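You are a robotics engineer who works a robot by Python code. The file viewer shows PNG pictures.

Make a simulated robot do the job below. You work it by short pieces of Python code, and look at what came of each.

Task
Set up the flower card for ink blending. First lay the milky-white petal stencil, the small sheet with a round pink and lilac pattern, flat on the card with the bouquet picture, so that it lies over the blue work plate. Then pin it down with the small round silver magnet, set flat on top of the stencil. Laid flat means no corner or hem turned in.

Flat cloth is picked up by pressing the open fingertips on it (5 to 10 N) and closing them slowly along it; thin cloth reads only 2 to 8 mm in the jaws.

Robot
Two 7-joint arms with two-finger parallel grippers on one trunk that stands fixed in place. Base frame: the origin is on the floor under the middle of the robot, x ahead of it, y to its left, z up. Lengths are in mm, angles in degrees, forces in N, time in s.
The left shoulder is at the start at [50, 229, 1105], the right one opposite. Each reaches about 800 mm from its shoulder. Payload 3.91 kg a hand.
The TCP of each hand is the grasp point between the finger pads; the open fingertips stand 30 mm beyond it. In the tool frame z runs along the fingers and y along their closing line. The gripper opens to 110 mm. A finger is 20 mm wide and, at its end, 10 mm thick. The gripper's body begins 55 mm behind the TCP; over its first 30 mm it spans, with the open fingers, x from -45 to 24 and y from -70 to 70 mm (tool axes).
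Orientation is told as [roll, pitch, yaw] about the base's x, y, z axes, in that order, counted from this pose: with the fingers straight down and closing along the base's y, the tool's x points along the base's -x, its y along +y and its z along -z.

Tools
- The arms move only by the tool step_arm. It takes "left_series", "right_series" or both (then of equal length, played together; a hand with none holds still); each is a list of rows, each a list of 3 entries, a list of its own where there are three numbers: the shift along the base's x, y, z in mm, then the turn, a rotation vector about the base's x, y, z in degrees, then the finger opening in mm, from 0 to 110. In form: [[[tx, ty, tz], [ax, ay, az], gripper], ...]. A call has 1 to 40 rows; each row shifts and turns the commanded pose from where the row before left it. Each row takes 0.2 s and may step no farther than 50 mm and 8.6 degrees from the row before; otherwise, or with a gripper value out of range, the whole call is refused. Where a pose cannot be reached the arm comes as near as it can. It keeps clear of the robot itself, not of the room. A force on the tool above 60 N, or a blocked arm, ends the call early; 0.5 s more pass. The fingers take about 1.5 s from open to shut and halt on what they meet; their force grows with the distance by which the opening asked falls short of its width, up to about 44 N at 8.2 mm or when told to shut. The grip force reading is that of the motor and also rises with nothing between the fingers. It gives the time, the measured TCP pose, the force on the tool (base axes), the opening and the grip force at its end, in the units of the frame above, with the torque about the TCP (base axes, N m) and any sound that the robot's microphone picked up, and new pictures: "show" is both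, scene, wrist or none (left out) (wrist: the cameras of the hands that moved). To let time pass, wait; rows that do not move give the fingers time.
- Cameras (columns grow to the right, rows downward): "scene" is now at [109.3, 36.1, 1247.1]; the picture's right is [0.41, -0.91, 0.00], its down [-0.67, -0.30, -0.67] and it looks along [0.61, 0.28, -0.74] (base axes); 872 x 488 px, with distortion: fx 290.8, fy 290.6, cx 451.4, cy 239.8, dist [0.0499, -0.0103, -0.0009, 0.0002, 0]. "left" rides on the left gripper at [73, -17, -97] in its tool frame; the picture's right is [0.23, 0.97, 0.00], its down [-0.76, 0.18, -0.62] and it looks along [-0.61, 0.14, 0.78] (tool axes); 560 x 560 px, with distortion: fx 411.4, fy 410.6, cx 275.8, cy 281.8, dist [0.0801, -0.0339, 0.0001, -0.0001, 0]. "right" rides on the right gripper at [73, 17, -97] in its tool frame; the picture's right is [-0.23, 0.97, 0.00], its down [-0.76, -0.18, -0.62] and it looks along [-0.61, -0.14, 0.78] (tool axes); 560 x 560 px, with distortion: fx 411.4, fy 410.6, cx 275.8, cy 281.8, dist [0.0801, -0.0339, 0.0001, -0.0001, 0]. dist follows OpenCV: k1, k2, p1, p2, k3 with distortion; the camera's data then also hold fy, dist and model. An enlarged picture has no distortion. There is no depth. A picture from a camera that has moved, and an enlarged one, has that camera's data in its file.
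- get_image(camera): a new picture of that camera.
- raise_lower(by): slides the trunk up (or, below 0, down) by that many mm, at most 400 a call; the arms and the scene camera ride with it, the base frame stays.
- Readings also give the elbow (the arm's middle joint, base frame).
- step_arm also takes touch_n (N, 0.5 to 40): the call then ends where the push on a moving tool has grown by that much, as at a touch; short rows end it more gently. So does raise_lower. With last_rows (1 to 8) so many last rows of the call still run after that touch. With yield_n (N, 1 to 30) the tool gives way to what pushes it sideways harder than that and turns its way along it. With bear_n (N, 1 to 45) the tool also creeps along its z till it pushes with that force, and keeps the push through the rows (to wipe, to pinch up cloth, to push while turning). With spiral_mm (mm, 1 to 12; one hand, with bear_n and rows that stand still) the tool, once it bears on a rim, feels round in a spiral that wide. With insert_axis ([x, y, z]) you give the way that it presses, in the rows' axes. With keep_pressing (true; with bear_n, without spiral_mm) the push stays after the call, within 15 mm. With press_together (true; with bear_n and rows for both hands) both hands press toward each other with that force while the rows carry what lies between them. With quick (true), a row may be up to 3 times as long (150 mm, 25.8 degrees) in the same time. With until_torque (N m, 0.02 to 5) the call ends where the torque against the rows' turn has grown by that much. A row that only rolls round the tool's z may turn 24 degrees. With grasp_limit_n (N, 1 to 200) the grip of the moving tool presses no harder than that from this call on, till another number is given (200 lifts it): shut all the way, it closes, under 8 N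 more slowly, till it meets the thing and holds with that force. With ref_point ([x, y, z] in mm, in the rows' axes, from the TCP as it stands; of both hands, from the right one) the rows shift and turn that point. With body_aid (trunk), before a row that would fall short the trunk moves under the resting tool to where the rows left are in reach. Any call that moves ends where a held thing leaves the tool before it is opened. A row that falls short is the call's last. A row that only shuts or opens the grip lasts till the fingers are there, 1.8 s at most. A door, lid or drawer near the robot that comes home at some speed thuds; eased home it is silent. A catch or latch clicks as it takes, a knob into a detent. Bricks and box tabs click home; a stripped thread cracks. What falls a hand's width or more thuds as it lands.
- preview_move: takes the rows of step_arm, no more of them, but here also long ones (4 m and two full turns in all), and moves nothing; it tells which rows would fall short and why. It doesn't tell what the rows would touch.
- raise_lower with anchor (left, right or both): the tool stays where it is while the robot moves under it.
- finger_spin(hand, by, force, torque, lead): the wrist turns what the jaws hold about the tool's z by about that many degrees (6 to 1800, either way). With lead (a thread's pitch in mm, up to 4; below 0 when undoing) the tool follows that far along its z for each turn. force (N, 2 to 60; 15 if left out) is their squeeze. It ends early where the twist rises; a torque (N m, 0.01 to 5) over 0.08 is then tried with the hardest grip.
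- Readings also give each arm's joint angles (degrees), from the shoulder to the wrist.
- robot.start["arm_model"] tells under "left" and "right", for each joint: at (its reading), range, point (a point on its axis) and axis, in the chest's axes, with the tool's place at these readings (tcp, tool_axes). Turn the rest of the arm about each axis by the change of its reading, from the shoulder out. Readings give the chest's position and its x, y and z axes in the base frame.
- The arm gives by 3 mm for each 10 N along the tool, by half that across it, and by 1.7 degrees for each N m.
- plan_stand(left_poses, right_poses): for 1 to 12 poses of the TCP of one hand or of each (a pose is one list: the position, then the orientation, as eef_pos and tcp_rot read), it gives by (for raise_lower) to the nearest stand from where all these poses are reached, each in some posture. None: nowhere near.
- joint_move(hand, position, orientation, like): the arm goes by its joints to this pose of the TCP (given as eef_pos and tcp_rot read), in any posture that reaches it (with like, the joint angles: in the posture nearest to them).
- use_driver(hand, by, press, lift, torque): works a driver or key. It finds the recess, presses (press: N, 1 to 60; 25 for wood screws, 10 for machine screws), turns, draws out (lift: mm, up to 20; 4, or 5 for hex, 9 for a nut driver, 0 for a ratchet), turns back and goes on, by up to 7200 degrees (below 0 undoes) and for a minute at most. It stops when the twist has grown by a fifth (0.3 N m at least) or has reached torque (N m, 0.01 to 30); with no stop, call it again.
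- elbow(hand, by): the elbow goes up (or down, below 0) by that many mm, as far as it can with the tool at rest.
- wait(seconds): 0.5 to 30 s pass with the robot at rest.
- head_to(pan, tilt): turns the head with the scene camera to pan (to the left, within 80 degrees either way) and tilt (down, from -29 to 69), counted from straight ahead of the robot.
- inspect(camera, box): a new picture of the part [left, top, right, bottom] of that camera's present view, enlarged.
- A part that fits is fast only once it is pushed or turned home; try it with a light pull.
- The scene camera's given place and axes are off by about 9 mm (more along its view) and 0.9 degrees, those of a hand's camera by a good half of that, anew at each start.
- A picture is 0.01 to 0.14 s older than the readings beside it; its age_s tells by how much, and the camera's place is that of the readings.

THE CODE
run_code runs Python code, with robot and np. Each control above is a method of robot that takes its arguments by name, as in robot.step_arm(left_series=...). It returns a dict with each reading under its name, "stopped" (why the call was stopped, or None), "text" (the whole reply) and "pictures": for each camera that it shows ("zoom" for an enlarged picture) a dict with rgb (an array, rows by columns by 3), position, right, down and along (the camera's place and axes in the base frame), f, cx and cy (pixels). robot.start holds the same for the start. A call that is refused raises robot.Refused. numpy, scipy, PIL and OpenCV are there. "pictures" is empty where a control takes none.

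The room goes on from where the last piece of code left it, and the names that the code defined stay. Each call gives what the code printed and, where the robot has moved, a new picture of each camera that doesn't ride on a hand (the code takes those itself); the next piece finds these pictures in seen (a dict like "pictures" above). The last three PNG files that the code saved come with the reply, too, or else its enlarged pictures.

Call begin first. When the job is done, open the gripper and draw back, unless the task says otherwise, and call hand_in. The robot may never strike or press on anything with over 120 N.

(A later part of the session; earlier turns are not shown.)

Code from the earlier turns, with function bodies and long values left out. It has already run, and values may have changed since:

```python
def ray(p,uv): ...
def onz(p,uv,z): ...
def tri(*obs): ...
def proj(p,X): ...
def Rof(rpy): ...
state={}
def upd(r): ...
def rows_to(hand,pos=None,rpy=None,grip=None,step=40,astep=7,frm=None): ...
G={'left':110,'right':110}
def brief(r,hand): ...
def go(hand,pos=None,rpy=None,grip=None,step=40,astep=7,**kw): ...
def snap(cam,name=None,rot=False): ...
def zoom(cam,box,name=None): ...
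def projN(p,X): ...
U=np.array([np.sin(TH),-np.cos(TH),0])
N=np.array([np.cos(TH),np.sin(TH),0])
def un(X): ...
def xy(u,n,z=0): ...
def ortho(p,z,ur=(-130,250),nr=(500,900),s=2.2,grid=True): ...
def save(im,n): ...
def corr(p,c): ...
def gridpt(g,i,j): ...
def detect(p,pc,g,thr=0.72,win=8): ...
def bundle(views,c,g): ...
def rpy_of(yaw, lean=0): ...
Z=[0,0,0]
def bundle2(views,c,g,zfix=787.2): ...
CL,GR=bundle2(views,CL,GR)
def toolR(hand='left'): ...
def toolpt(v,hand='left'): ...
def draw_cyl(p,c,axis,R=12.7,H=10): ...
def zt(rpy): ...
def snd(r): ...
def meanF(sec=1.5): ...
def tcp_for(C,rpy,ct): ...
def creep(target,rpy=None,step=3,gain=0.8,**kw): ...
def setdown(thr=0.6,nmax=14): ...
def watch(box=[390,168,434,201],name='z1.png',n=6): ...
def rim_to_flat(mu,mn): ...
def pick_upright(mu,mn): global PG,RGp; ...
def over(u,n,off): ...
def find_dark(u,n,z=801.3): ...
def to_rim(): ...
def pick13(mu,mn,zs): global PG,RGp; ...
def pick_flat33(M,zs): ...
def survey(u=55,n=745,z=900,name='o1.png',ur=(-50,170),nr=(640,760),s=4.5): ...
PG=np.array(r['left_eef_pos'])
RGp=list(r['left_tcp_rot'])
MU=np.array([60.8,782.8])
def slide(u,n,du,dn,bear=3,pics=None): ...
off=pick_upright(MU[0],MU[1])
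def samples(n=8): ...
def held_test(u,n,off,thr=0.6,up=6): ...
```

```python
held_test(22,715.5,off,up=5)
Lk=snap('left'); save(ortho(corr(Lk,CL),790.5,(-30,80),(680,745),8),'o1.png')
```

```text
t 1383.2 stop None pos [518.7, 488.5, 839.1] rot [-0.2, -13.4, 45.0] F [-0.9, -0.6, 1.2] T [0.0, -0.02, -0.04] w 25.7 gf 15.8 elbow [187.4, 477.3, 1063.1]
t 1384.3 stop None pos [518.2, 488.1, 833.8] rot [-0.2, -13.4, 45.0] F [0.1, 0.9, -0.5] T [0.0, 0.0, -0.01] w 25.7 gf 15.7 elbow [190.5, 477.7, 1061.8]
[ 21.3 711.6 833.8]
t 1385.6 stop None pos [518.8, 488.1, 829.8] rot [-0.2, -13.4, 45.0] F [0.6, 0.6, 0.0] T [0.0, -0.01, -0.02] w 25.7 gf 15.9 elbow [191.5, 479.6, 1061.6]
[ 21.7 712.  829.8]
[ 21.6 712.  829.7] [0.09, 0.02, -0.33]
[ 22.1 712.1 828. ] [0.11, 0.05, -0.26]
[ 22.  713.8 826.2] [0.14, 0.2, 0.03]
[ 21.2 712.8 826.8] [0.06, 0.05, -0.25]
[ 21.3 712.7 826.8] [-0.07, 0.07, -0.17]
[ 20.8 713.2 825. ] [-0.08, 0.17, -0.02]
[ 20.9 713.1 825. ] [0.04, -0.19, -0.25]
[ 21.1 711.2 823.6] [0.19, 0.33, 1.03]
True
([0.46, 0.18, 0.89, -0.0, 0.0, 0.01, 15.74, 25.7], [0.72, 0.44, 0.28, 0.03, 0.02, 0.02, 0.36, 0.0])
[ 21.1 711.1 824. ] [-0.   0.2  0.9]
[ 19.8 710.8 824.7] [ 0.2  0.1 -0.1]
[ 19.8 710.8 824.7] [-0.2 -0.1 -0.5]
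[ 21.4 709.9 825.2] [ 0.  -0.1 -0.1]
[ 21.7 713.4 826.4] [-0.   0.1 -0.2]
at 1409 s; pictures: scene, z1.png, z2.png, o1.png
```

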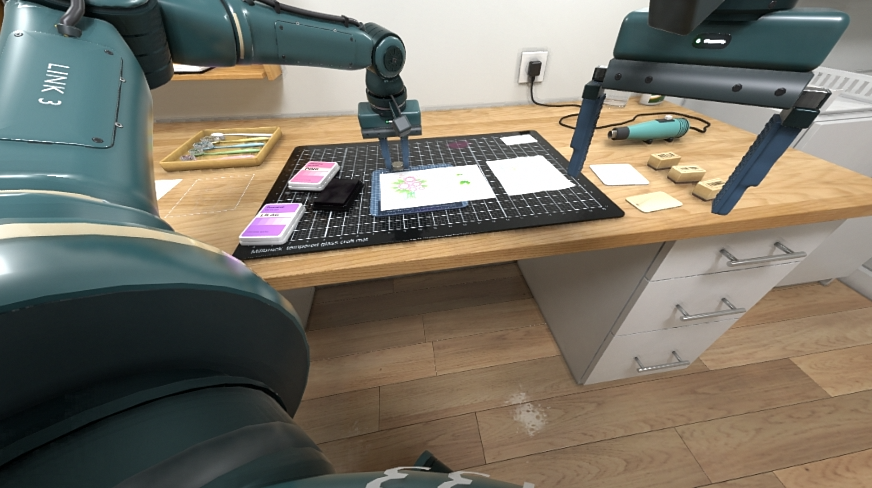

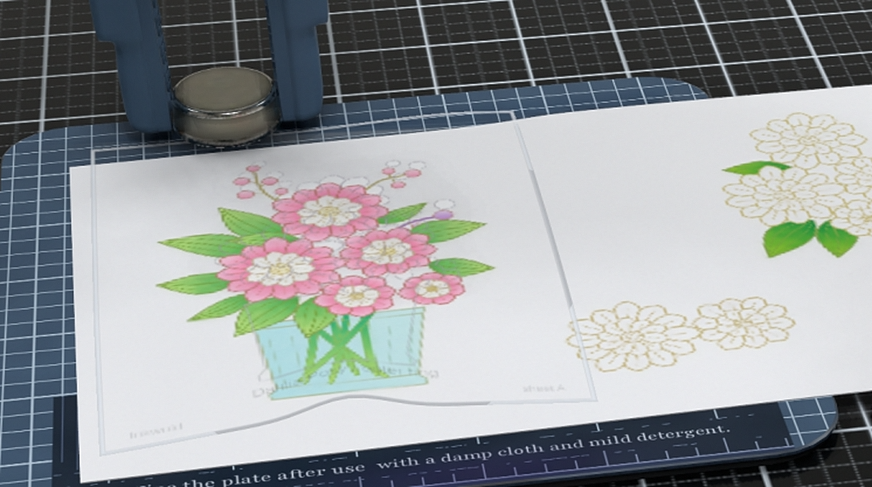

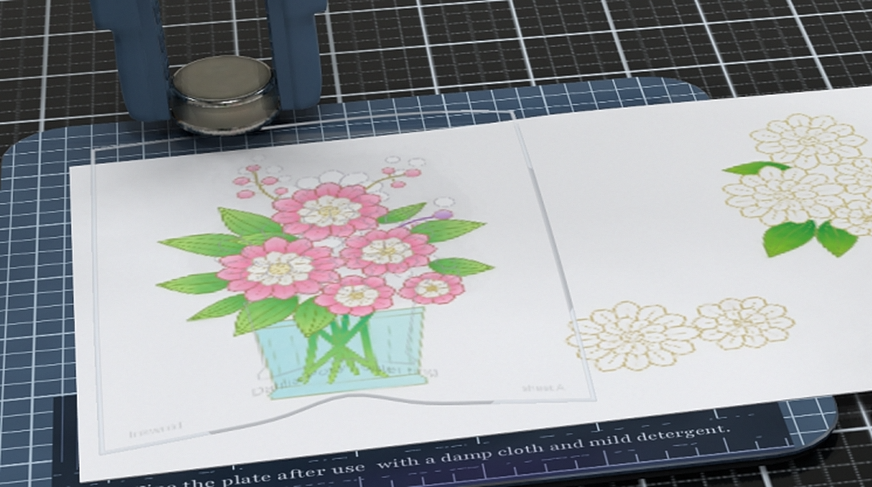

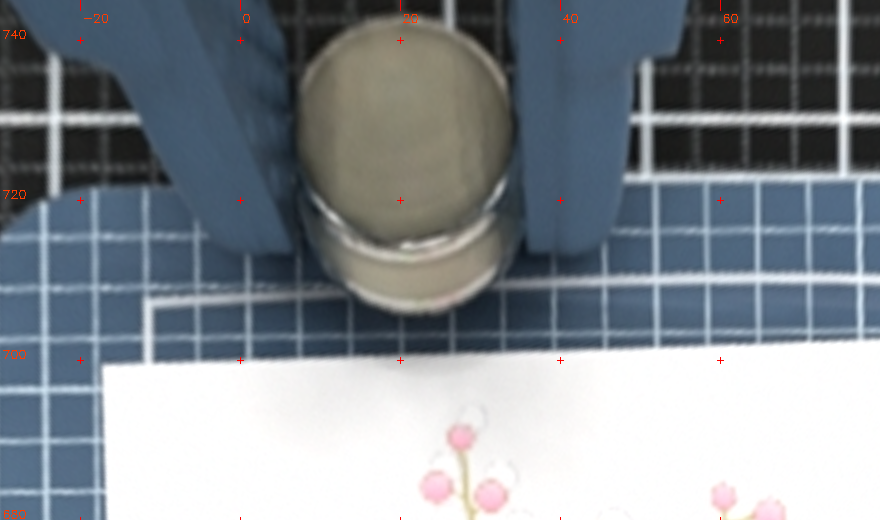

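```python
held_test(113,718,off,up=4)
Lk=snap('left'); save(ortho(corr(Lk,CL),790.5,(60,170),(680,745),8),'o1.png')
```

```text
t 1411.6 stop None pos [585.3, 425.3, 840.1] rot [-0.1, -13.4, 45.0] F [0.7, -0.1, -0.2] T [0.03, 0.0, 0.01] w 25.7 gf 15.9 elbow [257.1, 422.7, 1068.0]
t 1412.6 stop None pos [584.8, 425.8, 832.4] rot [-0.1, -13.4, 45.0] F [-0.5, 0.3, 0.1] T [0.03, -0.01, 0.0] w 25.7 gf 15.8 elbow [257.1, 424.8, 1064.5]
[112.4 714.6 832.4]
t 1413.7 stop None pos [583.6, 426.7, 830.1] rot [-0.1, -13.4, 45.0] F [-0.1, -0.1, -1.0] T [0.03, -0.01, 0.03] w 25.7 gf 16.2 elbow [257.7, 425.9, 1067.1]
[110.9 714.4 830.1]
[111.6 714.5 829.3] [0.06, -0.23, 0.13]
[110.8 714.2 826.6] [-0.01, 0.14, -0.16]
[110.9 714.7 826.9] [-0.24, -0.58, -0.17]
[110.9 714.7 826.9] [0.0, 0.04, -0.01]
[110.3 713.9 826.1] [0.11, -0.16, -1.03]
[110.2 713.8 825.8] [-0.12, 0.03, -0.27]
[111.7 715.  824.7] [-0.01, -0.4, -0.32]
[111.7 714.9 824.3] [0.44, 0.31, 1.37]
True
([0.2, 0.36, 1.48, -0.01, 0.02, -0.0, 15.74, 25.7], [0.42, 0.39, 0.44, 0.02, 0.02, 0.01, 0.35, 0.0])
[111.5 715.4 824.3] [0.2 0.  0.3]
[111.5 715.4 824.3] [ 0.1 -0.   0.1]
[111.7 715.4 825.2] [ 0.   0.1 -0.5]
[110.5 714.3 826.6] [ 0.2  0.1 -0.1]
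at 1435 s; pictures: scene, z1.png, z2.png, o1.png
```

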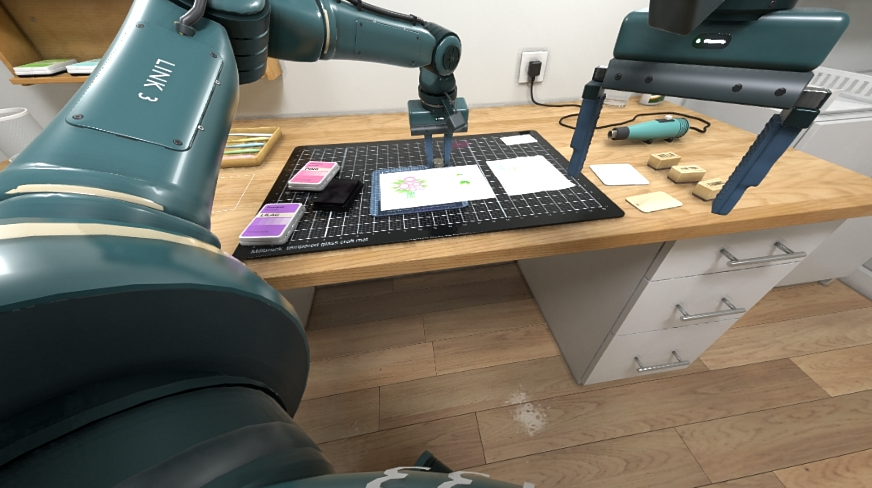

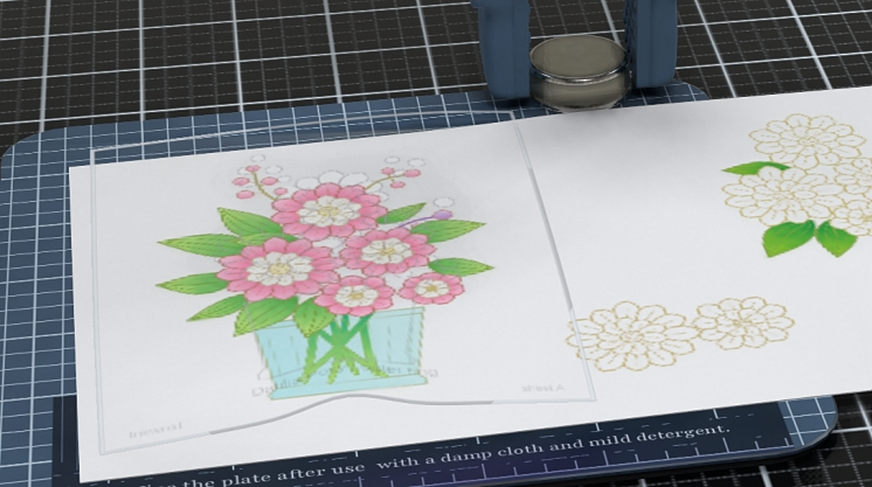

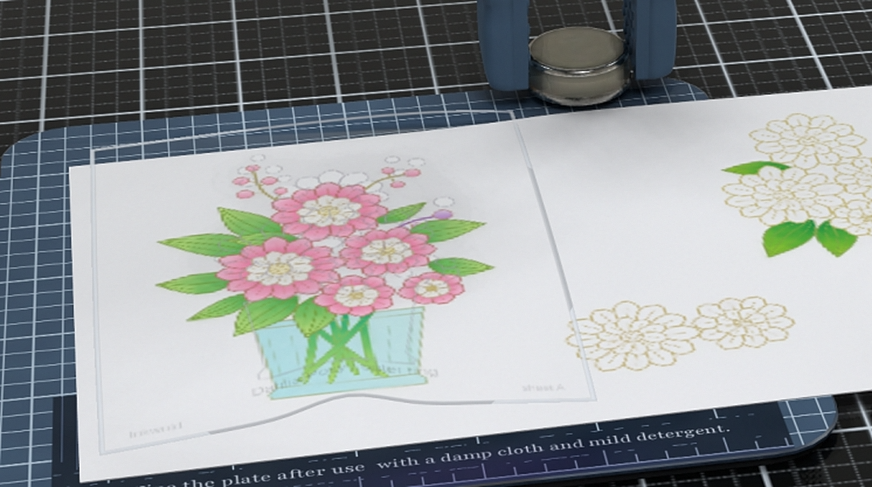

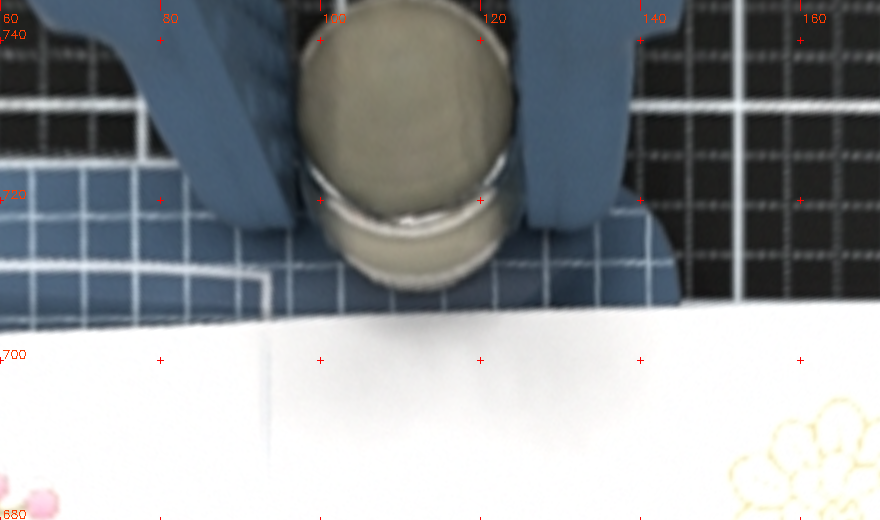

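```python
r=upd(robot.step_arm(left_series=[[[0,0,3],Z,15]]*4))
tu,tn=10-off[0],714.3-off[1]
r=go('left',xy(tu,tn,840),RGp,step=12); snd(r)
r=creep(xy(tu,tn,833),step=3,gain=0.6)
r=creep(xy(tu,tn,828),step=1.5,gain=0.6)
print(setdown(0.5,16))
Lk=snap('left'); save(ortho(corr(Lk,CL),790.5,(-40,70),(680,745),8),'o1.png')
```

```text
t 1438.5 stop None pos [509.5, 495.4, 840.4] rot [-0.2, -13.0, 44.9] F [-0.9, 0.2, -1.1] T [-0.01, 0.0, 0.02] w 25.7 gf 15.8 elbow [182.0, 485.7, 1063.3]
t 1439.6 stop None pos [508.7, 498.3, 833.2] rot [-0.1, -13.0, 45.0] F [0.1, -0.5, -0.6] T [0.02, 0.01, 0.0] w 25.7 gf 15.7 elbow [183.2, 484.9, 1061.6]
[  7.4 712.1 833.2]
t 1440.9 stop None pos [510.2, 495.1, 827.9] rot [-0.1, -13.0, 45.0] F [0.4, 0.1, -0.3] T [0.01, -0.01, 0.03] w 25.7 gf 15.4 elbow [182.0, 485.3, 1061.4]
[ 10.7 710.9 827.9]
[ 10.7 710.9 828.2] [0.13, 0.02, -0.18]
[ 10.3 709.7 826.1] [-0.01, -0.19, -0.1]
[ 10.3 709.7 826.1] [0.19, -0.01, -0.27]
[ 10.3 710.7 824.6] [0.1, -0.21, -0.08]
[ 10.6 711.1 824.2] [0.0, -0.01, 0.1]
[ 10.6 711.1 824.2] [0.24, 0.23, 0.18]
[ 10.7 711.  823.7] [0.06, 0.23, 1.3]
True
at 1452 s; pictures: scene, o1.png
```

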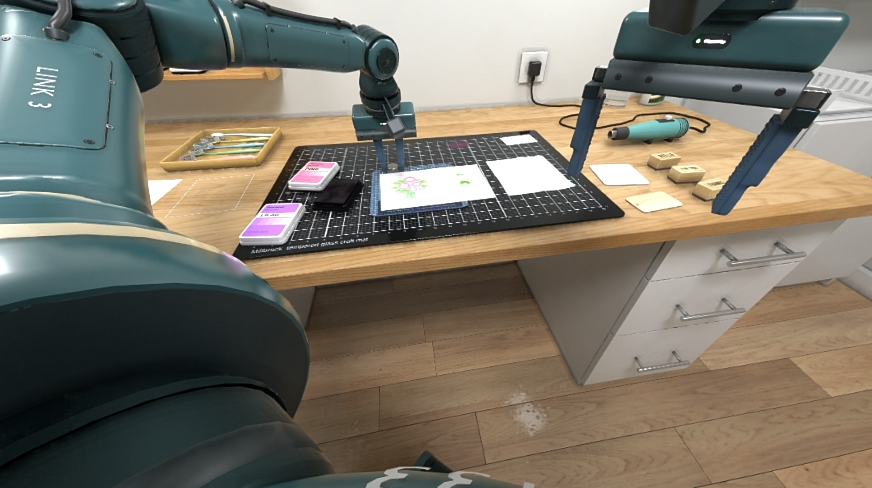

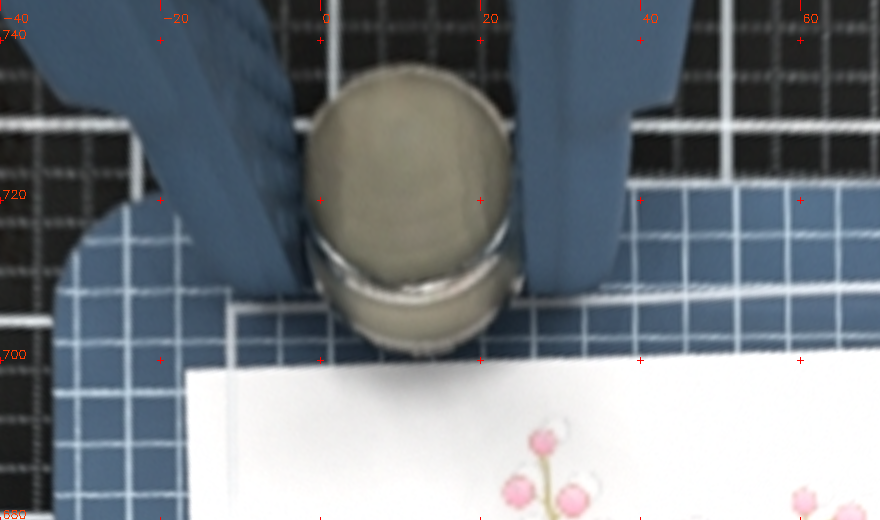

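```python
r=upd(robot.step_arm(left_series=[[Z,Z,w] for w in (20,24,30,30,30)])); snd(r); G['left']=30; brief(r,'left')
watch([374,152,414,182])
```

```text
t 1453.8 stop None pos [509.4, 494.6, 823.1] rot [0.0, -12.9, 45.0] F [0.7, -0.2, 0.9] T [-0.02, 0.0, 0.0] w 30.7 gf 0.1 elbow [182.8, 486.6, 1058.7]
at 1457 s; pictures: scene, z1.png
```

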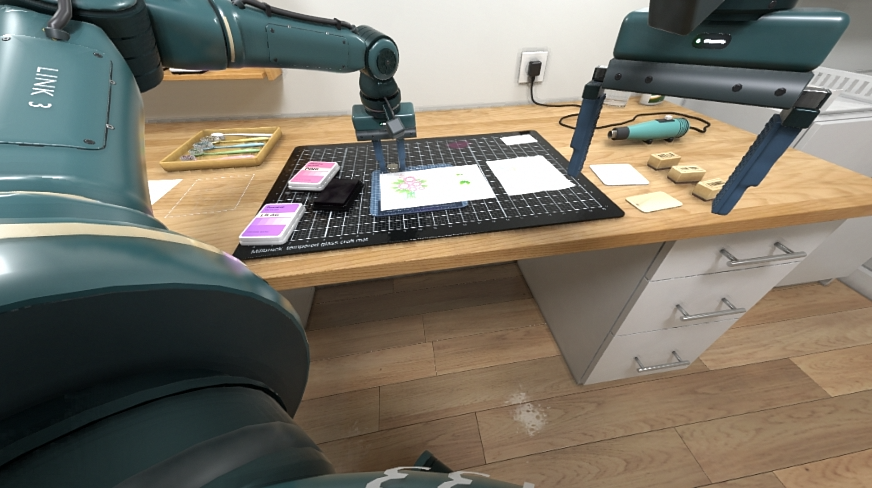

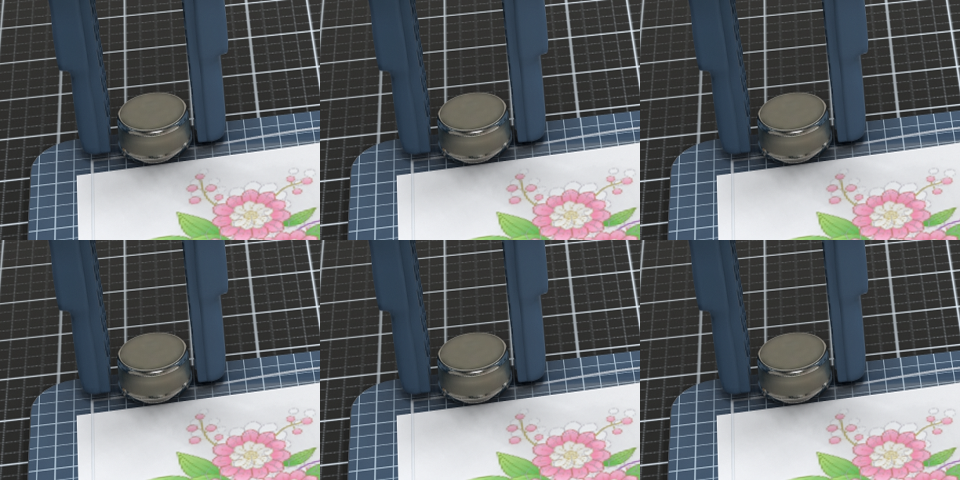

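```python
r=upd(robot.step_arm(left_series=[[Z,Z,w] for w in (34,40,46,50,50)])); snd(r); G['left']=50
r=upd(robot.step_arm(left_series=[[[0,0,4],Z,50]]*5)); snd(r)
r=upd(robot.wait(seconds=3)); snd(r)
Lk=snap('left'); q=proj(corr(Lk,CL),xy(11,710,793))
Zk=zoom('left',[q[0]-75,q[1]-75,q[0]+75,q[1]+75])
save(ortho(corr(Zk,CL),790.5,(-22,44),(684,745),10),'o1.png')
ps=zoom('scene',[372,155,442,195],'z1.png')
```

```text
at 1463 s; pictures: scene, o1.png, z1.png
```

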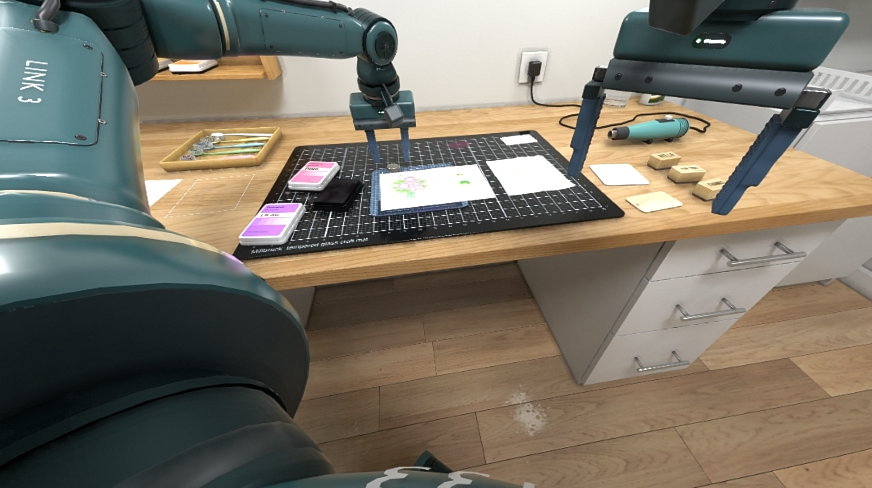

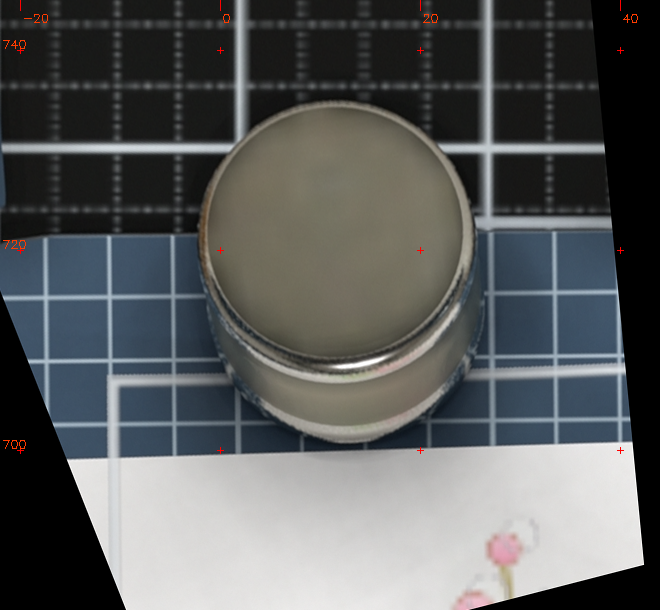

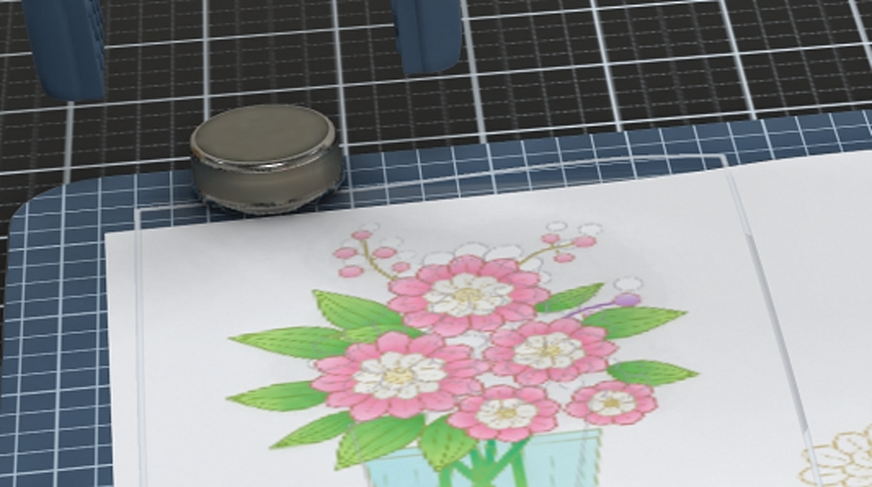

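```python
def slide(u,n,du,dn,dth=0,yaw0=45,bear=3,pics=None):
    r=go('left',xy(u,n,850),rpy_of(yaw0,0),grip=2,step=12,astep=3)
    r=upd(robot.step_arm(left_series=[[Z,Z,2]]*4))
    r=creep(xy(u,n,829),step=2,gain=0.6)
    r=upd(robot.step_arm(left_series=[[[0,0,-0.6],Z,2]]*22,touch_n=1.5)); brief(r,'left')
    p0=un(r['left_eef_pos'])
    k=int(max(np.ceil(np.hypot(du,dn)/0.6),np.ceil(abs(dth)/0.5))); d=(du*U+dn*N)/k
    r=upd(robot.step_arm(left_series=[[Z,Z,2]]*5+[[d.tolist(),[0,0,dth/k],2]]*k+[[Z,Z,2]]*3,bear_n=bear)); brief(r,'left'); snd(r); print(p0,un(r['left_eef_pos']))
    if pics: zoom('scene',[365,150,505,222],pics)
    r=upd(robot.step_arm(left_series=[[[0,0,0.7],Z,2]]*6+[[[0,0,4],Z,2]]*6)); snd(r)
r=upd(robot.step_arm(left_series=[[[0,0,5],Z,50]]*4))
slide(118,632,-2,7.1,10,yaw0=40)
Lk=survey(50,670,895,nr=(600,745),ur=(-45,150),s=5)
ps=zoom('scene',[365,150,505,222],'z1.png')
```

```text
t 1467.4 stop None pos [529.5, 362.1, 847.9] rot [0.4, -0.2, 40.3] F [-0.1, 0.0, 0.1] T [0.0, -0.03, 0.03] w 0.0 gf 0.2 elbow [238.2, 431.6, 1080.8]
t 1470.7 stop None pos [531.2, 364.2, 828.4] rot [0.4, -0.2, 40.3] F [0.5, 0.4, -0.3] T [0.04, 0.01, 0.01] w 0.0 gf 0.1 elbow [244.8, 431.9, 1075.2]
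[118.1 633.1 828.4]
t 1474.3 stop stopped in row 16 (left hand): the force on the tool changed by as much as was asked; the commanded pose now lies on the row's line, as far along as the tool got pos [531.0, 362.8, 821.0] rot [0.4, -0.2, 40.3] F [0.0, -1.4, 0.2] T [-0.06, -0.01, 0.0] w 0.0 gf 0.0 elbow [243.6, 437.7, 1069.5]
t 1480.1 stop None pos [534.8, 369.1, 822.1] rot [0.0, 0.0, 49.8] F [0.8, -0.9, 2.3] T [-0.02, 0.03, 0.02] w 0.0 gf 0.1 elbow [249.5, 432.8, 1070.0]
[118.9 632.  821. ] [117.2 639.2 822.1]
t 1485.0 stop None pos [509.2, 440.2, 895.2] rot [-0.1, -13.1, 45.4] F [0.0, 0.6, -0.4] T [0.02, -0.01, 0.0] w 89.6 gf 0.0 elbow [184.5, 468.2, 1090.3]
at 1485 s; pictures: scene, o1.png, z1.png
```

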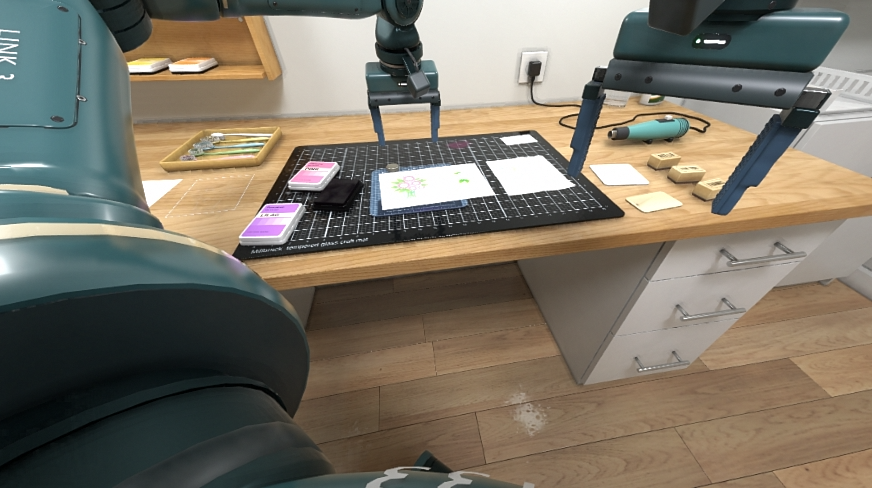

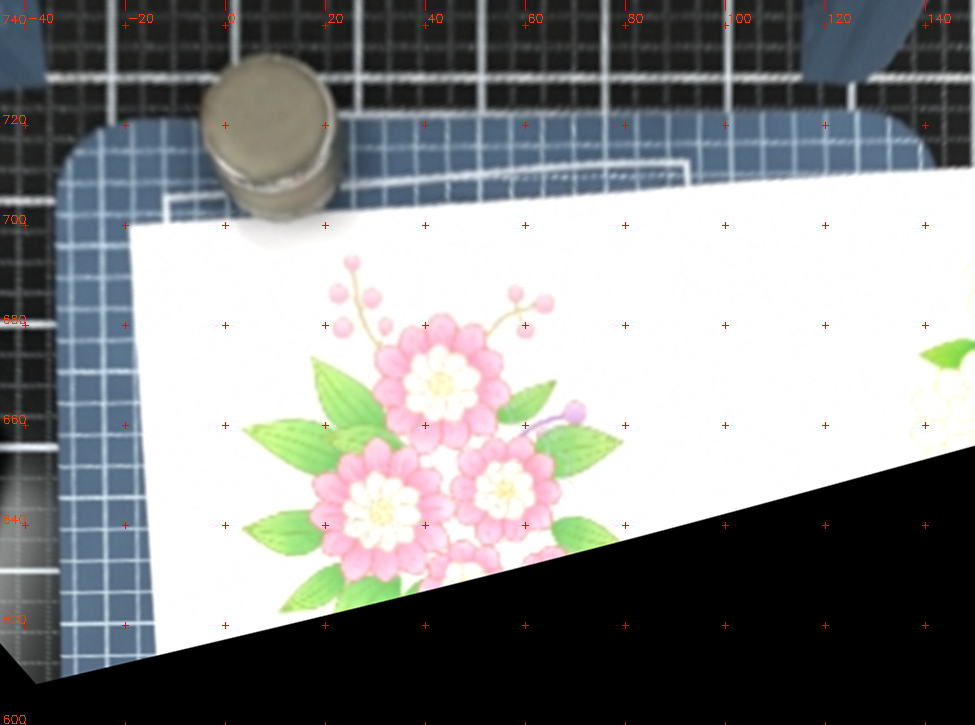

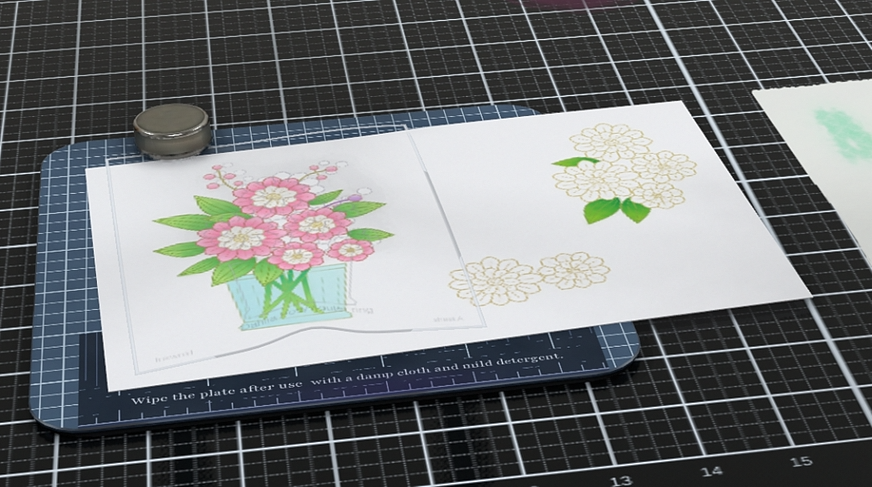

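```python
def slide(u,n,du,dn,dth=0,yaw0=45,bear=3,w=2,pics=None):
    r=go('left',xy(u,n,850),rpy_of(yaw0,0),grip=w,step=12,astep=3)
    r=upd(robot.step_arm(left_series=[[Z,Z,w]]*4))
    r=creep(xy(u,n,829),step=2,gain=0.6)
    r=upd(robot.step_arm(left_series=[[[0,0,-0.6],Z,w]]*22,touch_n=1.5)); brief(r,'left')
    p0=un(r['left_eef_pos'])
    k=int(max(np.ceil(np.hypot(du,dn)/0.6),np.ceil(abs(dth)/0.5))); d=(du*U+dn*N)/k
    r=upd(robot.step_arm(left_series=[[Z,Z,w]]*5+[[d.tolist(),[0,0,dth/k],w]]*k+[[Z,Z,w]]*3,bear_n=bear)); brief(r,'left'); snd(r); print(p0,un(r['left_eef_pos']))
    if pics: zoom('scene',[365,150,505,222],pics)
    r=upd(robot.step_arm(left_series=[[[0,0,0.7],Z,w]]*6+[[[0,0,4],Z,w]]*6)); snd(r)
slide(125,645,-6,-10,0,bear=3.5,w=14)
Lk=survey(50,670,895,nr=(600,745),ur=(-45,150),s=5)
ps=zoom('scene',[365,150,505,222],'z1.png')
```

```text
t 1487.0 stop None pos [544.8, 365.9, 848.3] rot [0.0, -0.1, 45.0] F [0.1, 0.5, -0.2] T [-0.01, -0.02, -0.01] w 53.4 gf 0.0 elbow [251.0, 422.5, 1078.3]
t 1491.0 stop None pos [544.7, 366.9, 829.1] rot [0.1, 0.0, 44.9] F [-0.4, 0.1, 0.2] T [-0.03, -0.01, 0.01] w 13.3 gf 0.0 elbow [253.8, 425.7, 1069.4]
[125.7 644.6 829.1]
t 1495.3 stop stopped in row 19 (left hand): the force on the tool changed by as much as was asked; the commanded pose now lies on the row's line, as far along as the tool got pos [544.9, 368.3, 821.5] rot [0.1, 0.0, 44.9] F [-0.3, -0.1, -0.8] T [0.01, 0.03, 0.0] w 13.3 gf 0.0 elbow [254.5, 426.7, 1068.3]
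t 1501.2 stop None pos [534.3, 365.4, 821.1] rot [0.1, 0.0, 44.9] F [0.1, 0.0, 2.8] T [-0.02, -0.06, -0.02] w 13.3 gf 0.1 elbow [246.2, 434.5, 1071.8]
[124.9 645.7 821.5] [119.4 636.2 821.1]
t 1506.0 stop None pos [508.7, 437.3, 894.4] rot [0.3, -13.2, 44.8] F [-0.1, 0.5, 0.6] T [-0.05, -0.01, -0.03] w 89.9 gf 0.0 elbow [186.3, 463.1, 1097.2]
at 1506 s; pictures: scene, o1.png, z1.png
```

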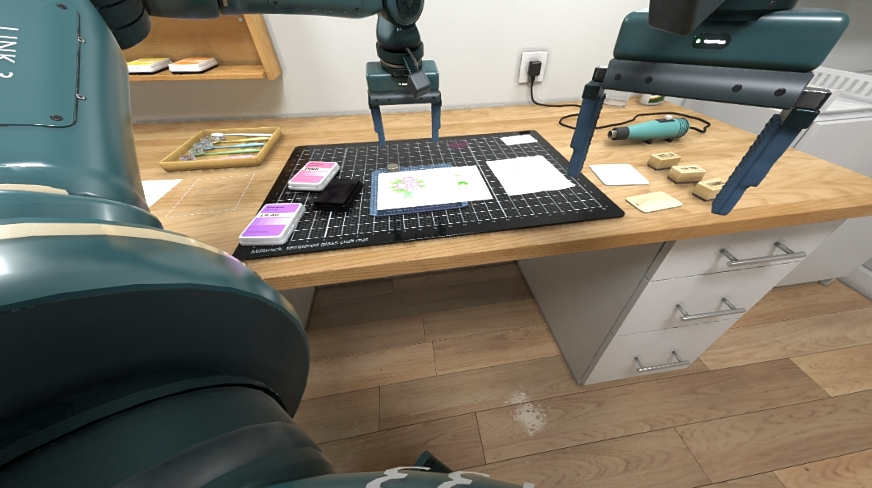

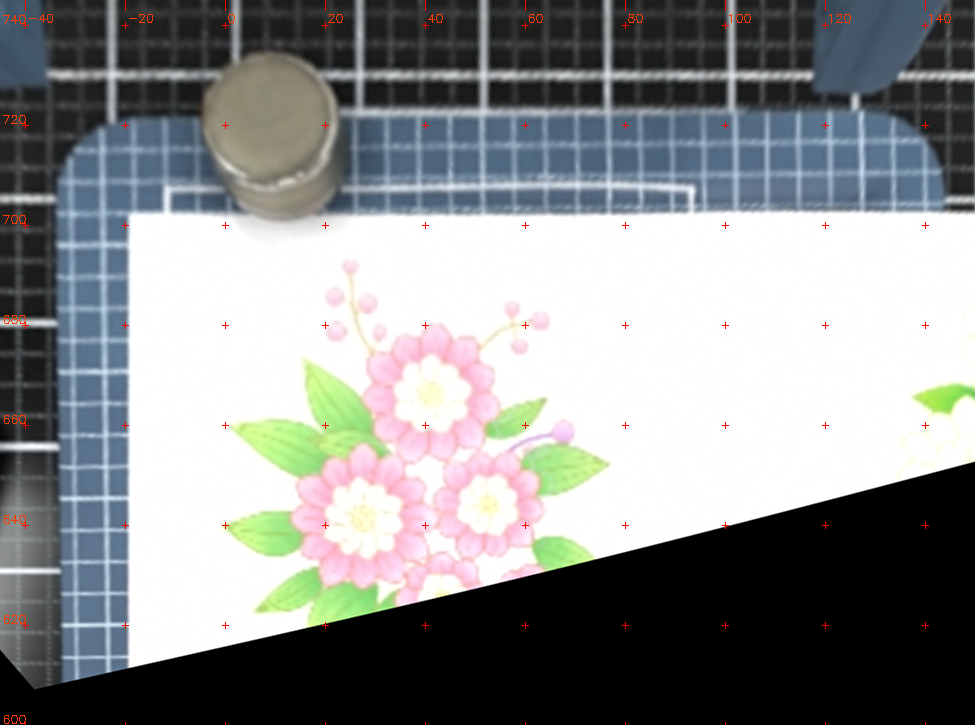

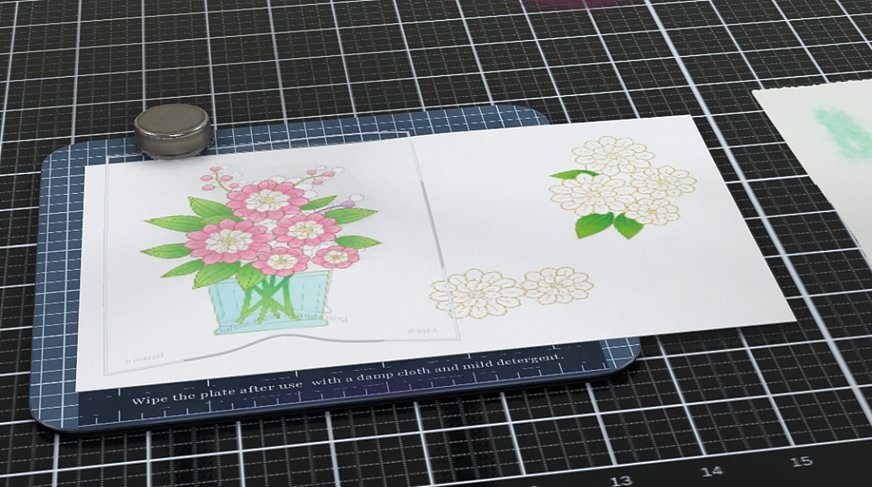

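```python
Lk=survey(40,565,870,nr=(530,620),ur=(-45,130),s=5.5)
q=proj(corr(Lk,CL),xy(30,568,791))
Zk=zoom('left',[q[0]-130,q[1]-130,q[0]+130,q[1]+130])
save(ortho(corr(Zk,CL),791,(-25,100),(540,600),8),'o2.png')
```

```text
t 1508.2 stop None pos [428.3, 371.4, 871.3] rot [-0.3, -13.2, 44.9] F [-0.4, 0.0, 0.1] T [0.0, 0.01, 0.01] w 89.9 gf 0.1 elbow [136.9, 490.3, 1089.8]
at 1508 s; pictures: scene, o1.png, o2.png
```

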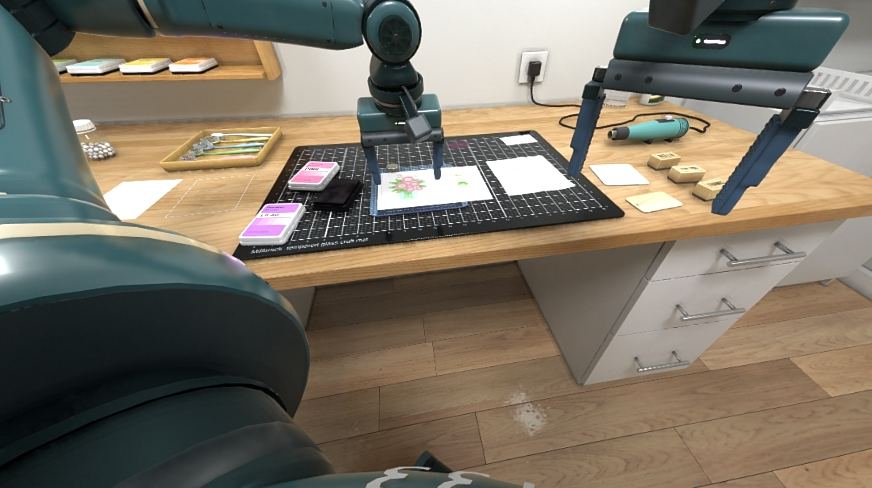

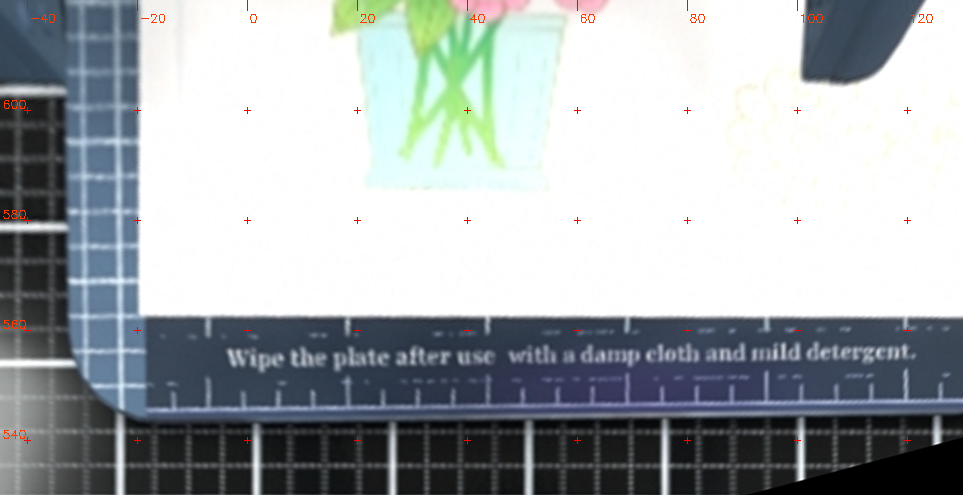

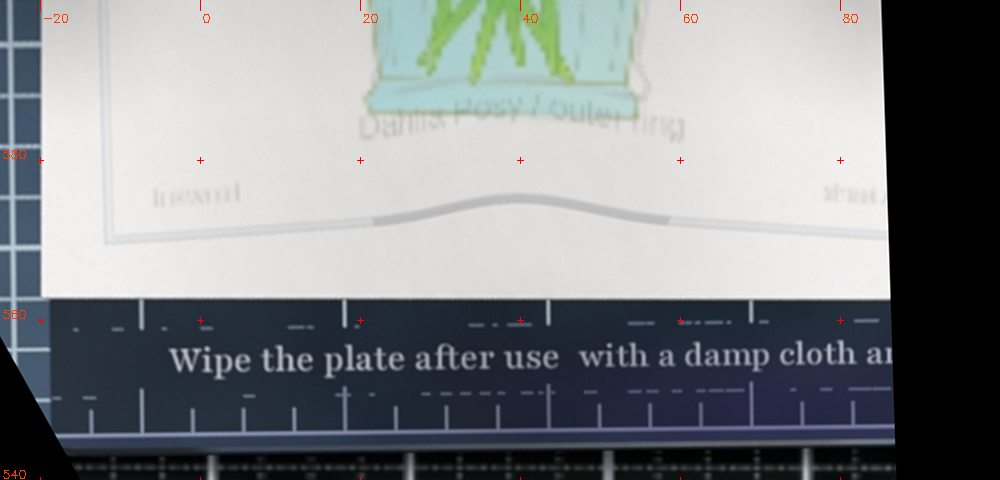

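```python
RL=rpy_of(45,-10); w=2
r=go('left',xy(10,562.5,855),RL,grip=w,step=8,astep=3)
r=upd(robot.step_arm(left_series=[[Z,Z,w]]*5))
r=creep(xy(10,562.5,832),step=2,gain=0.7)
r=creep(xy(10,562.5,825),step=1,gain=0.7)
zoom('scene',[368,180,438,220],'z2.png')
r=upd(robot.step_arm(left_series=[[[0,0,-0.6],Z,w]]*14,touch_n=1.5)); brief(r,'left'); print(un(r['left_eef_pos']))
zoom('scene',[368,180,438,220],'z1.png')
Lk=snap('left'); save(ortho(corr(Lk,CL),791,(-35,70),(535,595),8),'o1.png')
```

```text
t 1510.2 stop None pos [404.5, 391.9, 856.8] rot [0.1, 10.5, 45.3] F [0.2, 0.0, 0.0] T [0.05, -0.02, 0.01] w 49.8 gf 0.3 elbow [145.0, 497.5, 1062.0]
t 1515.0 stop None pos [405.5, 390.3, 831.2] rot [0.1, 10.4, 45.3] F [0.2, -0.1, 0.8] T [-0.02, -0.05, 0.03] w 0.0 gf 29.7 elbow [144.3, 502.0, 1057.5]
[ 10.7 562.7 831.2]
t 1516.9 stop None pos [402.8, 392.0, 824.1] rot [0.1, 10.4, 45.3] F [-0.5, -0.2, 0.6] T [-0.02, 0.02, 0.01] w 0.0 gf 29.1 elbow [144.6, 504.6, 1053.4]
[  7.6 562.  824.1]
t 1518.8 stop stopped in row 7 (left hand): the force on the tool changed by as much as was asked; the commanded pose now lies on the row's line, as far along as the tool got pos [404.3, 391.5, 822.8] rot [0.1, 10.4, 45.3] F [-0.2, 0.3, 0.4] T [0.0, -0.02, -0.02] w 0.0 gf 29.3 elbow [144.6, 504.6, 1053.4]
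[  9.1 562.7 822.8]
at 1519 s; pictures: scene, z2.png, z1.png, o1.png
```

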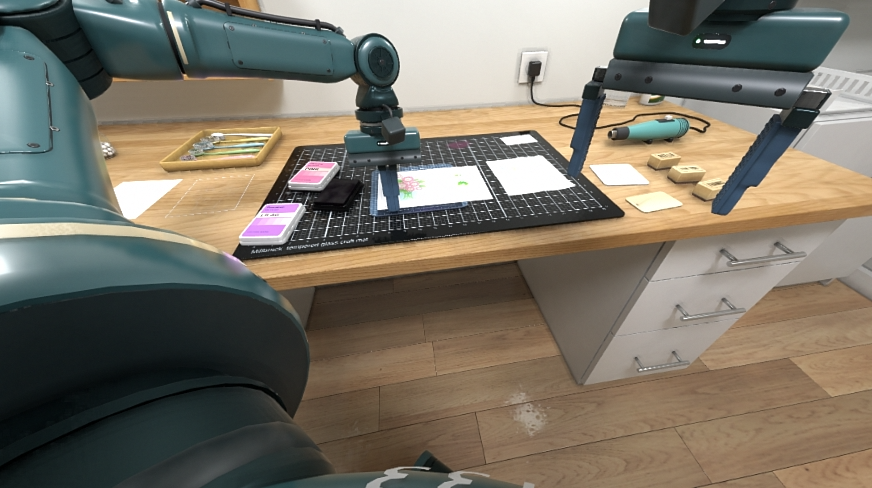

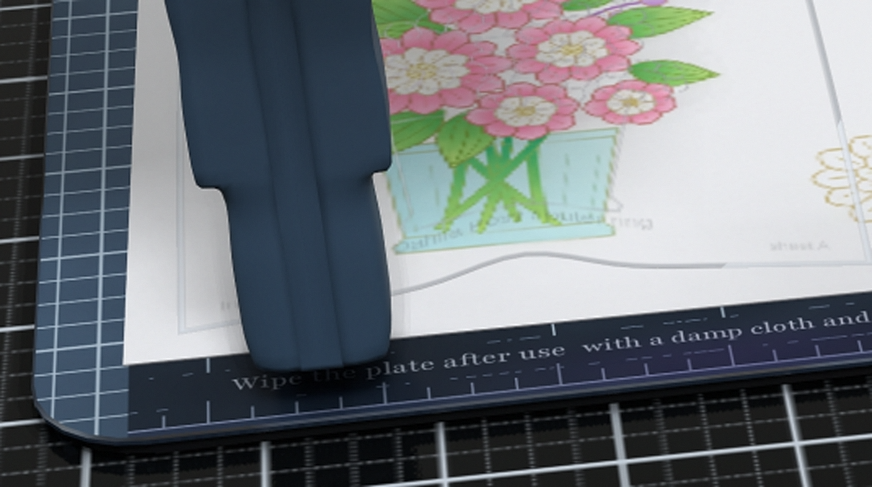

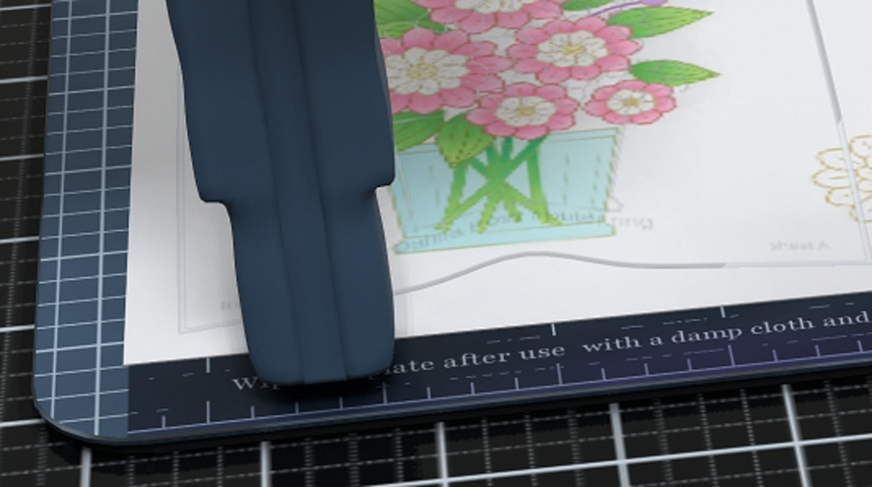

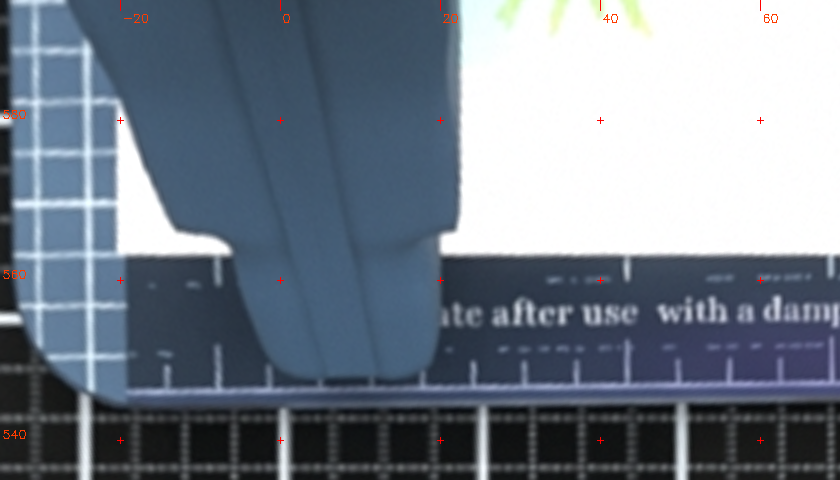

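```python
def drag(du,dn,bear=2.5,w=2):
    k=int(np.ceil(np.hypot(du,dn)/0.6)); d=(du*U+dn*N)/k
    p0=un(state['left_eef_pos'])
    r=upd(robot.step_arm(left_series=[[Z,Z,w]]*5+[[d.tolist(),Z,w]]*k+[[Z,Z,w]]*3,bear_n=bear)); brief(r,'left'); snd(r); print(p0,un(r['left_eef_pos']))
drag(-3.5,-7)
ps=zoom('scene',[365,150,505,222],'z1.png')
```

```text
t 1523.3 stop None pos [396.5, 389.4, 822.0] rot [0.1, 10.4, 45.3] F [1.9, 0.4, 3.1] T [0.01, -0.04, 0.0] w 0.0 gf 29.3 elbow [138.0, 507.7, 1052.5]
[  9.1 562.7 822.8] [  5.  555.7 822. ]
at 1523 s; pictures: scene, z1.png
```

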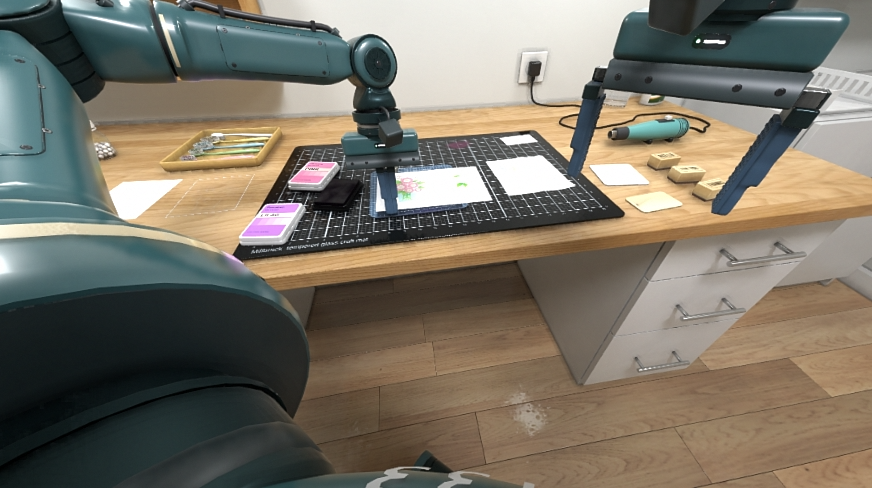

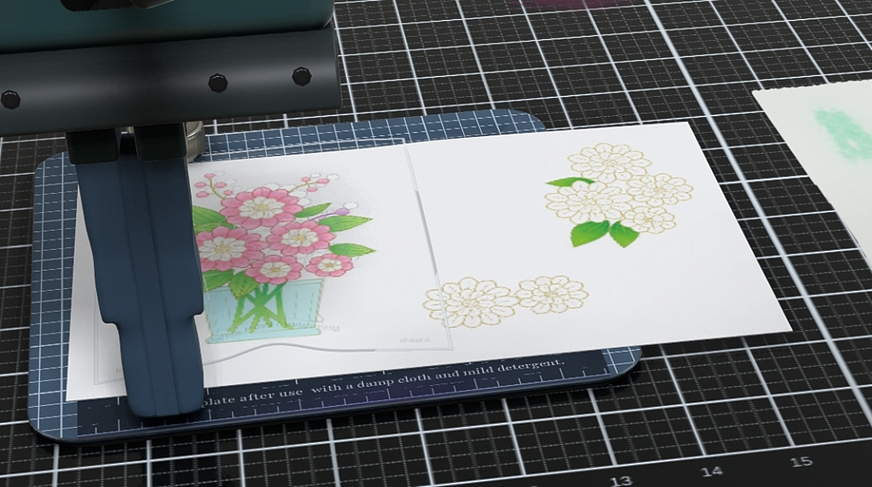

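```python
drag(3.0,6.5)
r=upd(robot.step_arm(left_series=[[[0,0,0.7],Z,2]]*6+[[[0,0,5],Z,2]]*6)); snd(r)
r=go('left',xy(10,600,865),rpy_of(45,13),grip=60,step=8,astep=4)
r=go('left',xy(11,708,850),rpy_of(45,13),grip=60,step=10,astep=4)
Lk=snap('left'); q=proj(corr(Lk,CL),xy(11,706,793))
Zk=zoom('left',[q[0]-85,q[1]-85,q[0]+85,q[1]+85])
save(ortho(corr(Zk,CL),790.5,(-30,50),(680,745),10),'o1.png')
ps=zoom('scene',[365,150,505,222],'z1.png')
```

```text
t 1527.5 stop None pos [403.8, 390.5, 823.2] rot [0.1, 10.6, 45.3] F [-0.2, -0.1, 2.7] T [-0.01, 0.04, -0.01] w 0.0 gf 29.3 elbow [143.8, 504.3, 1056.9]
[  5.  555.7 822. ] [  9.4 561.7 823.2]
t 1532.0 stop None pos [429.7, 416.4, 866.1] rot [-0.1, -13.5, 45.1] F [0.1, -0.3, 0.9] T [-0.03, -0.01, -0.02] w 60.0 gf 0.2 elbow [123.0, 501.9, 1071.4]
t 1534.9 stop None pos [509.3, 493.8, 850.2] rot [0.0, -12.6, 45.0] F [-0.9, 0.9, -0.7] T [-0.01, -0.01, 0.02] w 60.0 gf 0.0 elbow [179.2, 480.2, 1069.0]
at 1535 s; pictures: scene, o1.png, z1.png
```

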